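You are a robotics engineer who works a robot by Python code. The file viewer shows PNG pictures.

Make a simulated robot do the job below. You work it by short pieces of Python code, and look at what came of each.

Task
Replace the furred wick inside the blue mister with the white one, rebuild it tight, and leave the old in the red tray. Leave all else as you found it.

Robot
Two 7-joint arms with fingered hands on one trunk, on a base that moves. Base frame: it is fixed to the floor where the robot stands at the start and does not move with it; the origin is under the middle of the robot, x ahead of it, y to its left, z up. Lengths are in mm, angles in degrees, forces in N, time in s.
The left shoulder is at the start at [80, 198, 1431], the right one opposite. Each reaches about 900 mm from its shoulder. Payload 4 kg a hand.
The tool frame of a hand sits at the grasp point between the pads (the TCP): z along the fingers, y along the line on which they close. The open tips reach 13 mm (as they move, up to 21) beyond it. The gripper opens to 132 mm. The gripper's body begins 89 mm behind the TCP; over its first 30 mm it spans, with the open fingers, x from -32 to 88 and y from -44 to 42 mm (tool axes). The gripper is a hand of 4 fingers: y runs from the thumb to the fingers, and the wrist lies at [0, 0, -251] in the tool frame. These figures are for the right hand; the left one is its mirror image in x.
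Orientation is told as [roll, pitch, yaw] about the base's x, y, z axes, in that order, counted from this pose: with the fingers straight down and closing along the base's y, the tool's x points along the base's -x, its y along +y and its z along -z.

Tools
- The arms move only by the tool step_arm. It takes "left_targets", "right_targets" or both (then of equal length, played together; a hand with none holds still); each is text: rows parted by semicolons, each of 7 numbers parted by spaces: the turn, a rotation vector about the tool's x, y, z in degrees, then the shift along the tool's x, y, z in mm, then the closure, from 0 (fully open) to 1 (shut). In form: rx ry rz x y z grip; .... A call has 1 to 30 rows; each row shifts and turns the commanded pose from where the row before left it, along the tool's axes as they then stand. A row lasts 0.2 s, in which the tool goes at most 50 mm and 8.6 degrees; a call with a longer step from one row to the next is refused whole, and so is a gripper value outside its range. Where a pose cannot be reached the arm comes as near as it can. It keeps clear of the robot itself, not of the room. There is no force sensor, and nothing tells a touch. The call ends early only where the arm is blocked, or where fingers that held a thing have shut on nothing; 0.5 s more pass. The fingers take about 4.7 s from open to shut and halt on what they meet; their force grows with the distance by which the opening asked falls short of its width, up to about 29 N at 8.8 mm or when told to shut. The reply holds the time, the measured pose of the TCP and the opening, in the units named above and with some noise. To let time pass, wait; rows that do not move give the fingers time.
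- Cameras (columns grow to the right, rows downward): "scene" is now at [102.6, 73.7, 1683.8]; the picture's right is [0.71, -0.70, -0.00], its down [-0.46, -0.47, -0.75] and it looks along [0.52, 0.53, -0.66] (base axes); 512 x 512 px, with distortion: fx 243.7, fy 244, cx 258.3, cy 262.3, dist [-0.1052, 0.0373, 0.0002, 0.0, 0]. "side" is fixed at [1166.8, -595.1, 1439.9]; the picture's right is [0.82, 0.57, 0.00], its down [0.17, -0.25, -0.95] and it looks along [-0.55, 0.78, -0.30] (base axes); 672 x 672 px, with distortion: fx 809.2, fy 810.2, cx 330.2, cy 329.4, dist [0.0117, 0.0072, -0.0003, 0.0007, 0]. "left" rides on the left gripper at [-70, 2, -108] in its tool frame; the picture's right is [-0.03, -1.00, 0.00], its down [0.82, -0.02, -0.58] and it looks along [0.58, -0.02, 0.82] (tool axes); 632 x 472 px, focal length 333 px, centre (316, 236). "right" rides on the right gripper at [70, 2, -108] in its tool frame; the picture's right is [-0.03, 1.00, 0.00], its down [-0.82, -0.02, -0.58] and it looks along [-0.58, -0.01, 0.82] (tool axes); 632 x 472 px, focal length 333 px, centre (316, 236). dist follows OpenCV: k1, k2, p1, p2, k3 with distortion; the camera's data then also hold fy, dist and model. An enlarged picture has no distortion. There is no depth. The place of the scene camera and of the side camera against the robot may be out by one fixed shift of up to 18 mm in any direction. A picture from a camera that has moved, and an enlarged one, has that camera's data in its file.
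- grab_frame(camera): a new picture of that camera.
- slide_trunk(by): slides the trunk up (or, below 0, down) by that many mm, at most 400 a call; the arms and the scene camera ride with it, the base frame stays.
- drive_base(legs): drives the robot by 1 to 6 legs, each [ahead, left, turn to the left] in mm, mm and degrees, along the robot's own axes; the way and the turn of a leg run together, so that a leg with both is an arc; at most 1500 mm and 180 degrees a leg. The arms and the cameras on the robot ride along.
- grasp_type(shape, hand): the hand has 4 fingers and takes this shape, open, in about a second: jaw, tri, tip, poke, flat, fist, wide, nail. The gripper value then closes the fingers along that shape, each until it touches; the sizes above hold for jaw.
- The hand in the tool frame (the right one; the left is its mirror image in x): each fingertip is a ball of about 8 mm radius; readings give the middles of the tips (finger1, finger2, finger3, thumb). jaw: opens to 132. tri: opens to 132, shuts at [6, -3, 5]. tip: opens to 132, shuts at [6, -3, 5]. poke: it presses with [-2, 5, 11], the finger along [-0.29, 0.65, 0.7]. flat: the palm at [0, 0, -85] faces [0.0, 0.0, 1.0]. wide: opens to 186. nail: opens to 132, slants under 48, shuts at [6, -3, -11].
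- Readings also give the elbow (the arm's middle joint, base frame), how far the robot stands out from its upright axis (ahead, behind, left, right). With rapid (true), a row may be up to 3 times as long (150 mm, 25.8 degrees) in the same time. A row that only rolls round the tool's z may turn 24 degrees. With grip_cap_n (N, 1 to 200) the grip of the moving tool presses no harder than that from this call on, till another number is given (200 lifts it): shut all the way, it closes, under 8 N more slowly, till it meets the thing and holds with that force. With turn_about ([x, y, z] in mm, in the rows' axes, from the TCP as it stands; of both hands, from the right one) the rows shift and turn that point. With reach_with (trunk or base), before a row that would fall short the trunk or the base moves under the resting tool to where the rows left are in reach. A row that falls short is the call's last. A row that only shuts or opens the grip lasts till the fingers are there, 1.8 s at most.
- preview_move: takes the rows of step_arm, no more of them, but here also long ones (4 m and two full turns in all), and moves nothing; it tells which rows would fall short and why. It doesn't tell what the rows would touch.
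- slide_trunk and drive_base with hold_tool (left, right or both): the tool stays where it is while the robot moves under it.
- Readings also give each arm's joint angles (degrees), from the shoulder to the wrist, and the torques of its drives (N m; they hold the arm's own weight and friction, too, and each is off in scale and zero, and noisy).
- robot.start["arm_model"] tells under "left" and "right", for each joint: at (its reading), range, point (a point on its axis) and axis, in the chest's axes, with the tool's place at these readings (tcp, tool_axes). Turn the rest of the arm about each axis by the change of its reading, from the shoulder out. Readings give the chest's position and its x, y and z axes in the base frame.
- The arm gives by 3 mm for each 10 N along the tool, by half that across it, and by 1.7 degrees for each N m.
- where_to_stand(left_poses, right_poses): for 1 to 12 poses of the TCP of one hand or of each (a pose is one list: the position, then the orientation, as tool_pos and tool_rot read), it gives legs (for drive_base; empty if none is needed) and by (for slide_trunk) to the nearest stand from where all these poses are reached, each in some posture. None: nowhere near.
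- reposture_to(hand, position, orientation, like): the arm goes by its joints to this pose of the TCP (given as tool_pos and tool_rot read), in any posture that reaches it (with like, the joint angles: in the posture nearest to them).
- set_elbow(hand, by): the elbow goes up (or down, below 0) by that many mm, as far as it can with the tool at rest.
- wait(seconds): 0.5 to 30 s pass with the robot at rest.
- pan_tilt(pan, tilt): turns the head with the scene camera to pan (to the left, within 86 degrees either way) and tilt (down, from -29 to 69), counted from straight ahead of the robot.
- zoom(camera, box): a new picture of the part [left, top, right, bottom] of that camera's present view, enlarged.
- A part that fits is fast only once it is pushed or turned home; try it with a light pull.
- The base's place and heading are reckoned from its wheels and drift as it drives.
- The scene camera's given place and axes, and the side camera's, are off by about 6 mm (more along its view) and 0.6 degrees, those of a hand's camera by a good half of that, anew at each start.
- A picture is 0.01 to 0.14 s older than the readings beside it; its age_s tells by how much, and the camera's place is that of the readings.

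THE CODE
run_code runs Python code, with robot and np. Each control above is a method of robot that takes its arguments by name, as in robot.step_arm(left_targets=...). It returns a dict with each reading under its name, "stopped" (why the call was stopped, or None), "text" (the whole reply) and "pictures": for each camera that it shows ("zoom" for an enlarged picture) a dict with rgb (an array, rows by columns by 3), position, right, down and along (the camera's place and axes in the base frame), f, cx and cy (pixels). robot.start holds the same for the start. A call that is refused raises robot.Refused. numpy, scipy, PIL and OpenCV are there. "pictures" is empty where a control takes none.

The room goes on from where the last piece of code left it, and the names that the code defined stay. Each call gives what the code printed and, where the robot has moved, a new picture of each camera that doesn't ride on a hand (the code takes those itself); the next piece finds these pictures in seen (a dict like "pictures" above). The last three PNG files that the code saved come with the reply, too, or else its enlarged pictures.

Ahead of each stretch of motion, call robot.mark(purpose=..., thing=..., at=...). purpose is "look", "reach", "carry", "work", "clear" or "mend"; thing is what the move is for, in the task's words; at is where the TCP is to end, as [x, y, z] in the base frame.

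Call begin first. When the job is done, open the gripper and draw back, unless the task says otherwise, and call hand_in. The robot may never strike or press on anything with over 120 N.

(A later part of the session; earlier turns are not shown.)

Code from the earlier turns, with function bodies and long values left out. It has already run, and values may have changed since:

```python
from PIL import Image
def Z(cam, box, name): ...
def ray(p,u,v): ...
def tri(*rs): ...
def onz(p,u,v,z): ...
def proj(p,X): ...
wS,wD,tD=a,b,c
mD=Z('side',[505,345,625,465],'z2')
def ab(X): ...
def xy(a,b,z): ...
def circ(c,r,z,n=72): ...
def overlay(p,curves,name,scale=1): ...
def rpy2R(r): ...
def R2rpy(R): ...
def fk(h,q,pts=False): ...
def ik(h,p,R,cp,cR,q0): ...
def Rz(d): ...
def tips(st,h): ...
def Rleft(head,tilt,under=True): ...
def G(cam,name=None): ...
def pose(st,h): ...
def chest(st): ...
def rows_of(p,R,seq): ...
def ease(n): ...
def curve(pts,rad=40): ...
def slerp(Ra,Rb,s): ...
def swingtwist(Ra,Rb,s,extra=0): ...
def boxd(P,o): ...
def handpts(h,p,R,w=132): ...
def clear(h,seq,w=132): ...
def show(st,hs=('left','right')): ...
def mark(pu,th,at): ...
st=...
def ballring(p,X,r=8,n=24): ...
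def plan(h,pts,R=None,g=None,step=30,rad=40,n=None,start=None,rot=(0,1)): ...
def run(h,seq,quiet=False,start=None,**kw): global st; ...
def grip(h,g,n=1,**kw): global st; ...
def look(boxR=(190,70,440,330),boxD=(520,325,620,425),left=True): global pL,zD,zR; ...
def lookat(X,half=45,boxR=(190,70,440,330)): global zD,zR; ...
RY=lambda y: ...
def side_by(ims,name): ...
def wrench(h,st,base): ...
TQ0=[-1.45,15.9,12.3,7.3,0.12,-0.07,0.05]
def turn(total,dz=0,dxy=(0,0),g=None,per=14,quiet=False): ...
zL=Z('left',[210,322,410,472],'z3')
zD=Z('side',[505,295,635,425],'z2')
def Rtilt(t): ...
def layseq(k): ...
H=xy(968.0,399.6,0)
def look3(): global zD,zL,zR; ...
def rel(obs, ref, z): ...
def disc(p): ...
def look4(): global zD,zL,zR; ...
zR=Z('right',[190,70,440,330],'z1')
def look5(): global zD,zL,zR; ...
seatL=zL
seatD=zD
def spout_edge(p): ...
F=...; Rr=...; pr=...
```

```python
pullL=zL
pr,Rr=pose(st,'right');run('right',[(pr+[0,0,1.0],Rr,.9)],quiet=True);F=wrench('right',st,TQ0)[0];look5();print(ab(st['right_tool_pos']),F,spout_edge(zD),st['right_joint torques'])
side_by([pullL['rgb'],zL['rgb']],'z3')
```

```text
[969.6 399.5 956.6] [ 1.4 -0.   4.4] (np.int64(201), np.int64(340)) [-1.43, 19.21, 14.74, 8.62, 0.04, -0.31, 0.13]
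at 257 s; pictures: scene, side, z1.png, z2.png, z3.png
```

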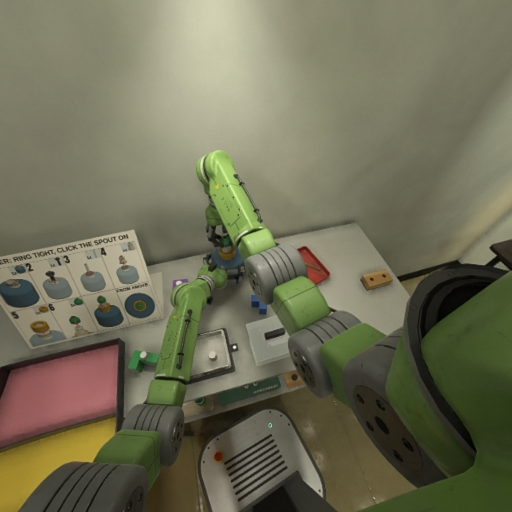

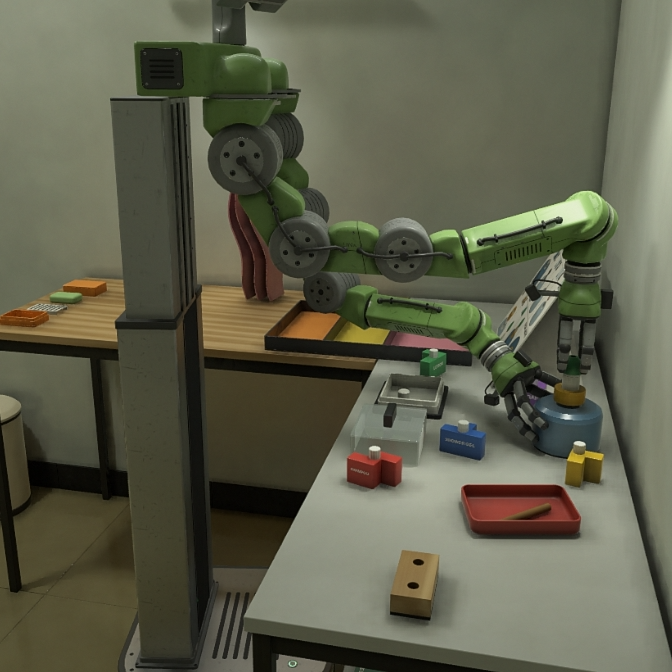

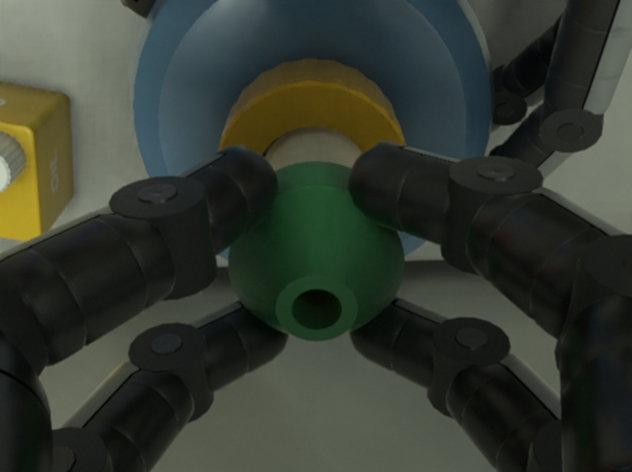

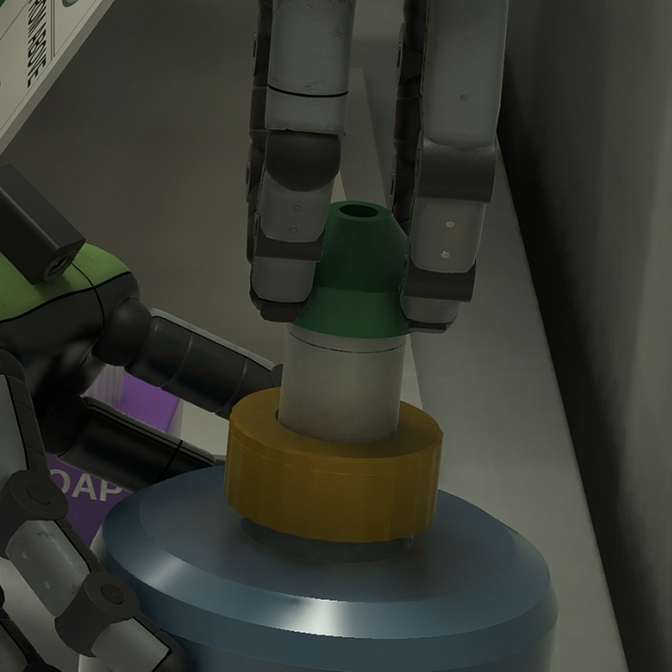

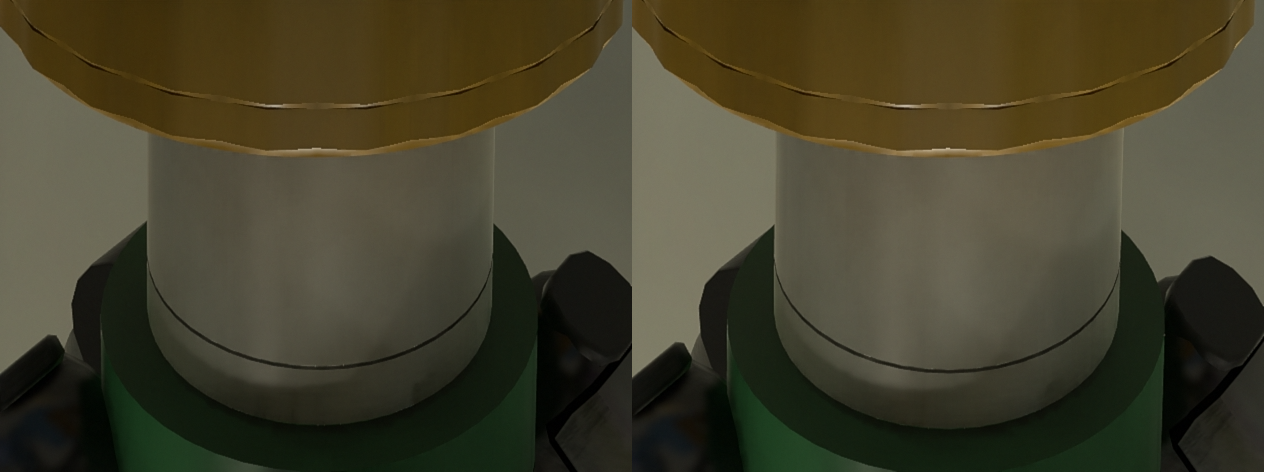

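```python
pr,Rr=pose(st,'right')
run('right',[(pr+xy(-0.3,-0.2,-z),Rr,.9) for z in (1.5,3,4)],quiet=True);print(wrench('right',st,TQ0))
endR=xy(800,230,1040)
mark('clear','blue mister',endR)
st=robot.step_arm(left_targets='0 0 0 0 0 0 0',right_targets='0 0 0 0 0 0 0.6');GR={'left':0,'right':0.6};show(st)
if st['left_grip_width']>128 and st['right_grip_width']>45:
    pr,Rr=pose(st,'right');pl,Rl=pose(st,'left')
    sR=plan('right',[pr+[0,0,75],endR],g=0.0,n=16,rad=35)
    sL=plan('left',[pl-90*Rl[:,2]+[0,0,12],pl-170*Rl[:,2]+[0,0,35]],n=16)
    print(clear('left',sL),clear('right',sR))
    pv=robot.preview_move(left_targets=rows_of(pl,Rl,sL),right_targets=rows_of(pr,Rr,sR));print(pv['text'][:200])
    if pv['text'].startswith('every row'):
        st=robot.step_arm(left_targets=rows_of(pl,Rl,sL),right_targets=rows_of(pr,Rr,sR));show(st)
a=Z('side',[505,345,625,465],'z1');side_by([mD['rgb'],a['rgb']],'z1')
b=Z('side',[330,330,640,640],'z2');side_by([tD['rgb'],b['rgb']],'z2')
c=Z('left',[200,20,430,300],'z3');Image.fromarray(c['rgb'][::-1,::-1]).save('z3.png')
```

```text
(array([-0.1, -0. , -3. ]), np.float64(0.02))
t 259.3 stopped None chest [103.8, 540.8, 1306.5]
left ab [952.7 409.3 843.1] rot [-0.1, 60.3, 166.6] w 131.4 q [-29.5, 25.6, -8.5, 72.9, 38.7, -39.6, -113.3] 
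   tq [0.65, 18.1, 9.0, 7.58, 0.17, 0.55, 0.18] tips [[-17.4, 74.1, 4.3], [17.6, 73.9, 5.6], [18.3, -74.5, 4.8], [-17.9, -74.7, 4.9]]
right ab [969.4 398.7 953.4] rot [0.3, 0.3, 22.3] w 53.9 q [0.8, 31.6, 42.8, 32.2, 129.6, 135.6, 50.7] 
   tq [-1.45, 16.76, 11.94, 6.82, 0.13, -0.09, 0.1] tips [[18.1, 34.9, 5.5], [-18.0, 34.2, 4.9], [-17.2, -35.8, 5.4], [18.5, -34.2, 4.8]]
{'soap': 24, 'blue': 23, 'yellow': 51, 'dish': 37, 'wall': 54, 'table': 16} {'wall': 31}
right hand would fall short: row 12, 13, 14, 15, 16 (row 12: joint 3, 6 at its end (1 is at the shoulder); short by 21.0 mm and 0.0 degrees; the last pose is in reach with the trunk moved by 50.0 mm;
at 259 s; pictures: scene, side, z1.png, z2.png, z3.png
```

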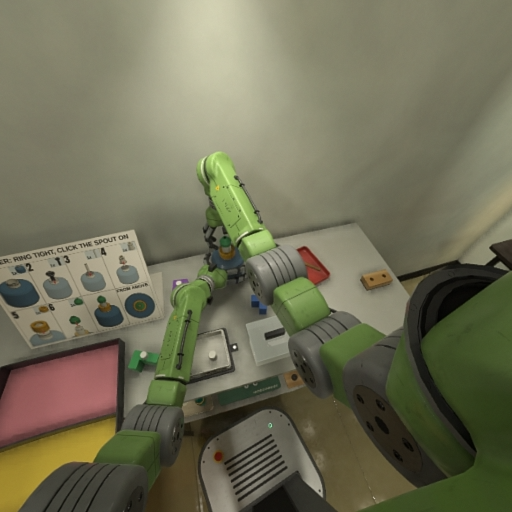

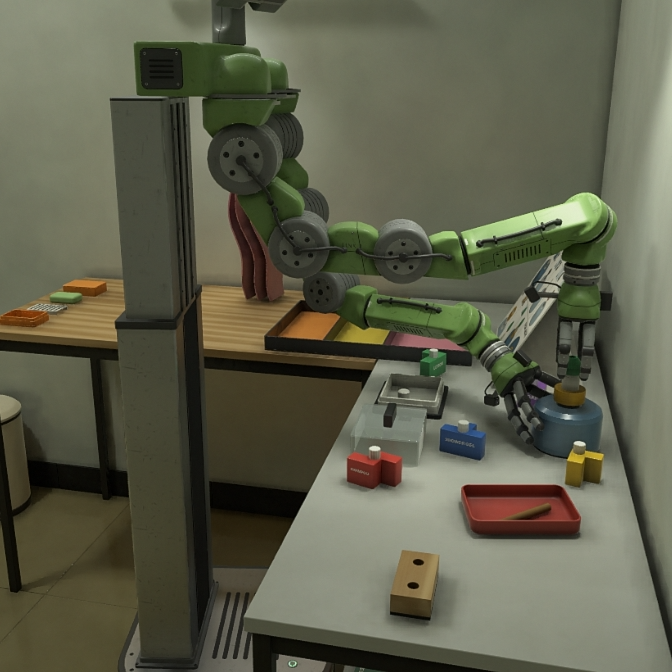

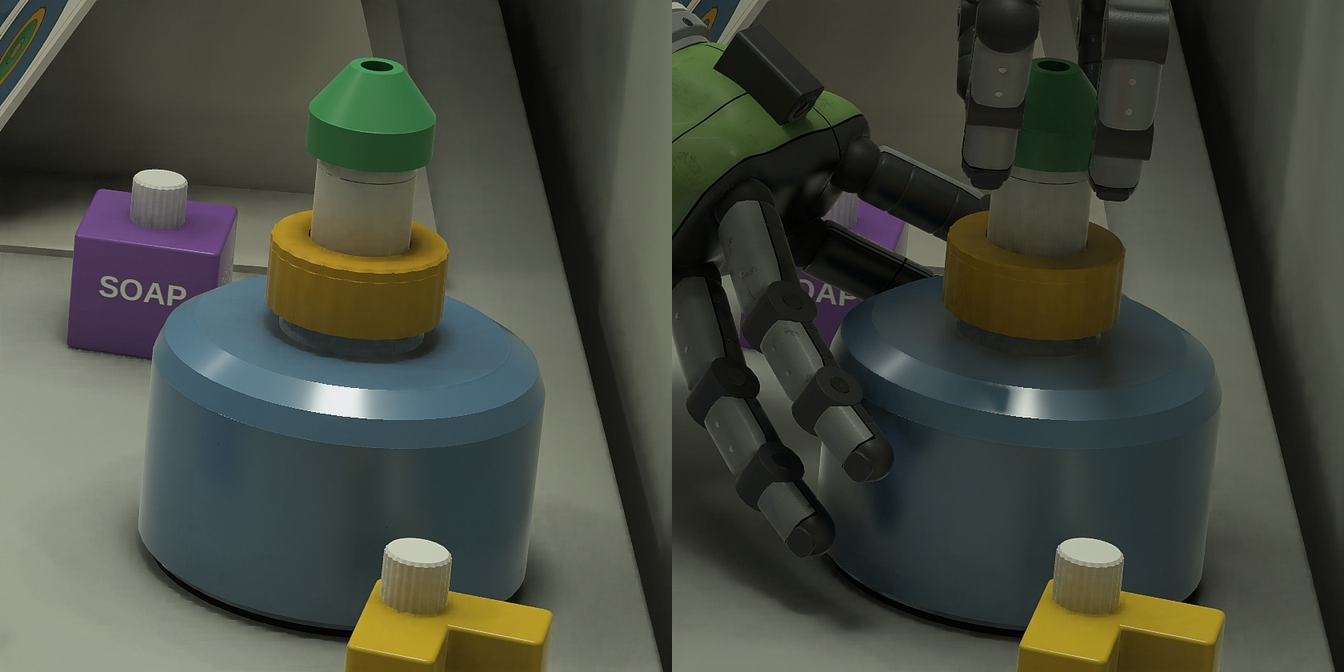

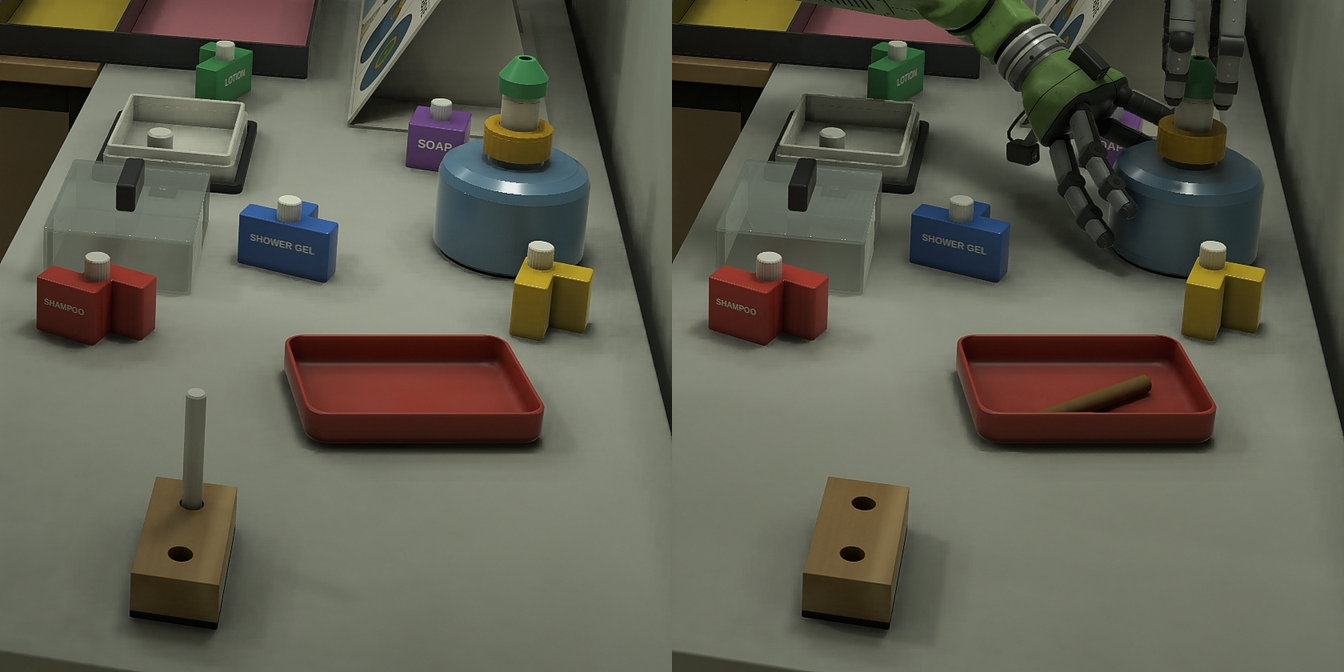

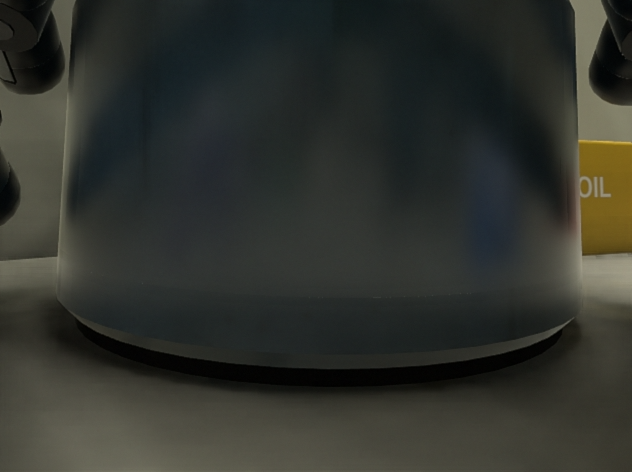

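```python
endR=xy(830,150,998)
pr,Rr=pose(st,'right');pl,Rl=pose(st,'left')
sR=plan('right',[pr+[0,0,72],endR],g=0.0,n=17,rad=30)
sL=plan('left',[pl-90*Rl[:,2]+[0,0,12],pl-170*Rl[:,2]+[0,0,35]],n=17)
print(clear('left',sL),clear('right',sR))
pv=robot.preview_move(left_targets=rows_of(pl,Rl,sL),right_targets=rows_of(pr,Rr,sR));print(pv['text'][:200])
if pv['text'].startswith('every row'):
    mark('clear','blue mister',endR)
    st=robot.step_arm(left_targets=rows_of(pl,Rl,sL),right_targets=rows_of(pr,Rr,sR));show(st)
a=Z('side',[505,345,625,465],'z1');side_by([mD['rgb'],a['rgb']],'z1')
b=Z('side',[330,330,640,640],'z2');side_by([tD['rgb'],b['rgb']],'z2')
c=Z('left',[200,0,430,240],'z3');Image.fromarray(c['rgb'][::-1,::-1]).save('z3.png')
```

```text
{'soap': 24, 'blue': 23, 'yellow': 50, 'dish': 37, 'wall': 54, 'table': 15} {'wall': 31}
every row is in reach
left fingertips at the last pose, as now bent (base frame): [[565.0, 698.0, 947.0], [583.0, 693.0, 977.0], [616.0, 838.0, 978.0], [599.0, 842.0, 947.0]]
right fingertips at the l
t 263.3 stopped None chest [102.2, 538.9, 1307.9]
left ab [833.2 494.6 965.3] rot [-0.1, 60.3, 166.6] w 131.1 q [-21.5, -0.5, 3.1, 116.4, 46.2, -75.0, -94.5] 
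   tq [0.4, 10.61, 7.4, 7.31, 0.14, 0.58, 0.19] tips [[-17.4, 74.1, 4.3], [17.6, 73.9, 5.6], [18.3, -74.5, 4.8], [-17.9, -74.7, 4.9]]
right ab [829.1 150.8 999.3] rot [0.3, 0.3, 22.3] w 131.0 q [30.6, -10.5, 92.5, 33.1, 114.6, 154.6, 5.9] 
   tq [-1.71, 9.8, 12.32, 6.77, -0.04, -0.05, 0.09] tips [[18.1, 73.9, 4.4], [-17.3, 73.2, 5.0], [-17.3, -74.3, 5.6], [18.9, -73.9, 5.1]]
at 263 s; pictures: scene, side, z1.png, z2.png, z3.png
```

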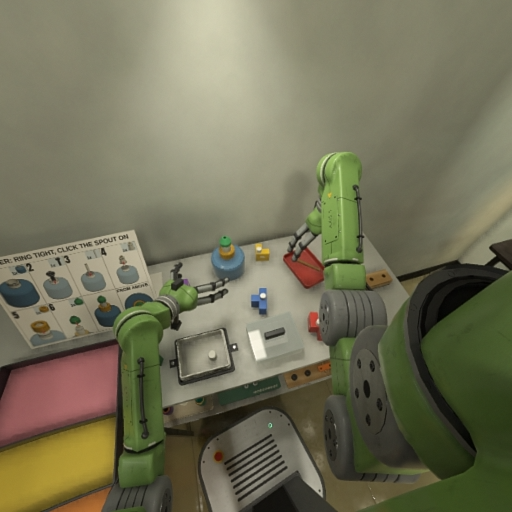

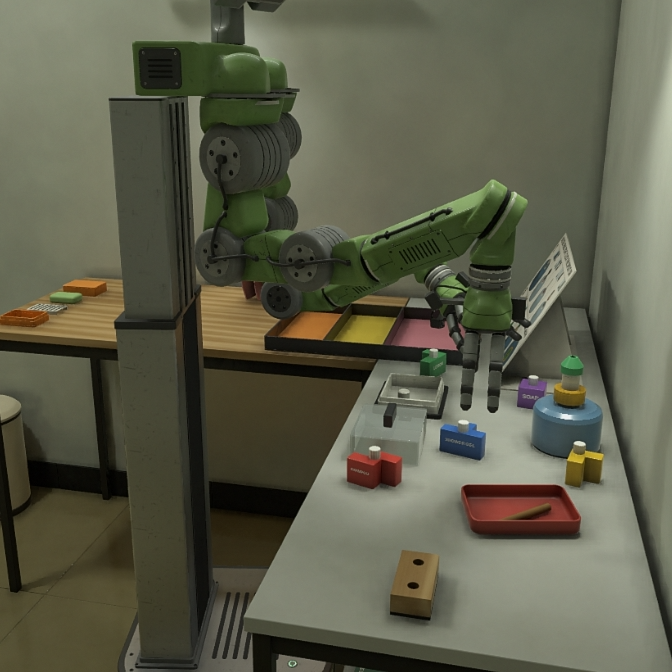

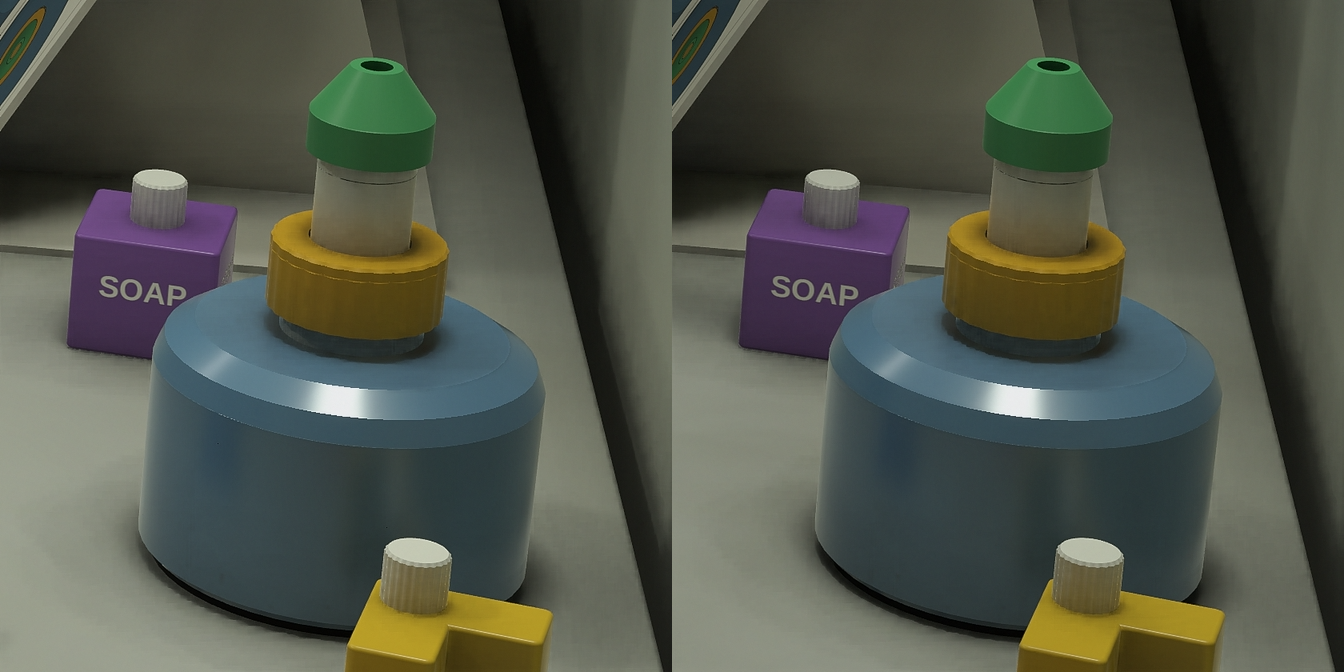

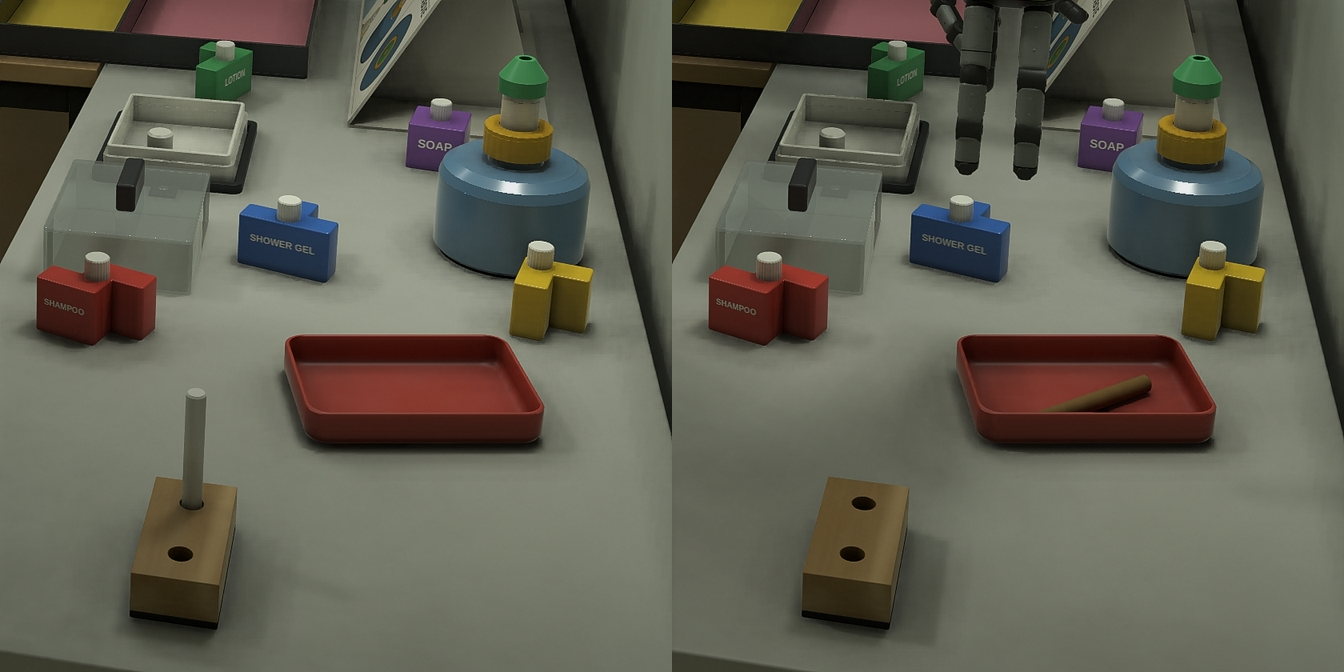

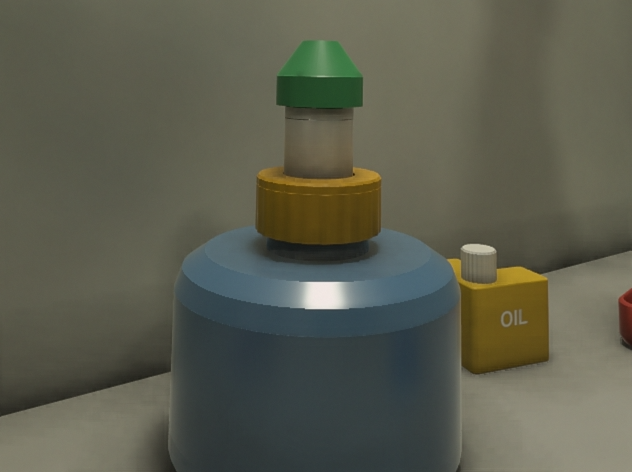

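Request:
hand_in()

```text
Handed in.
```

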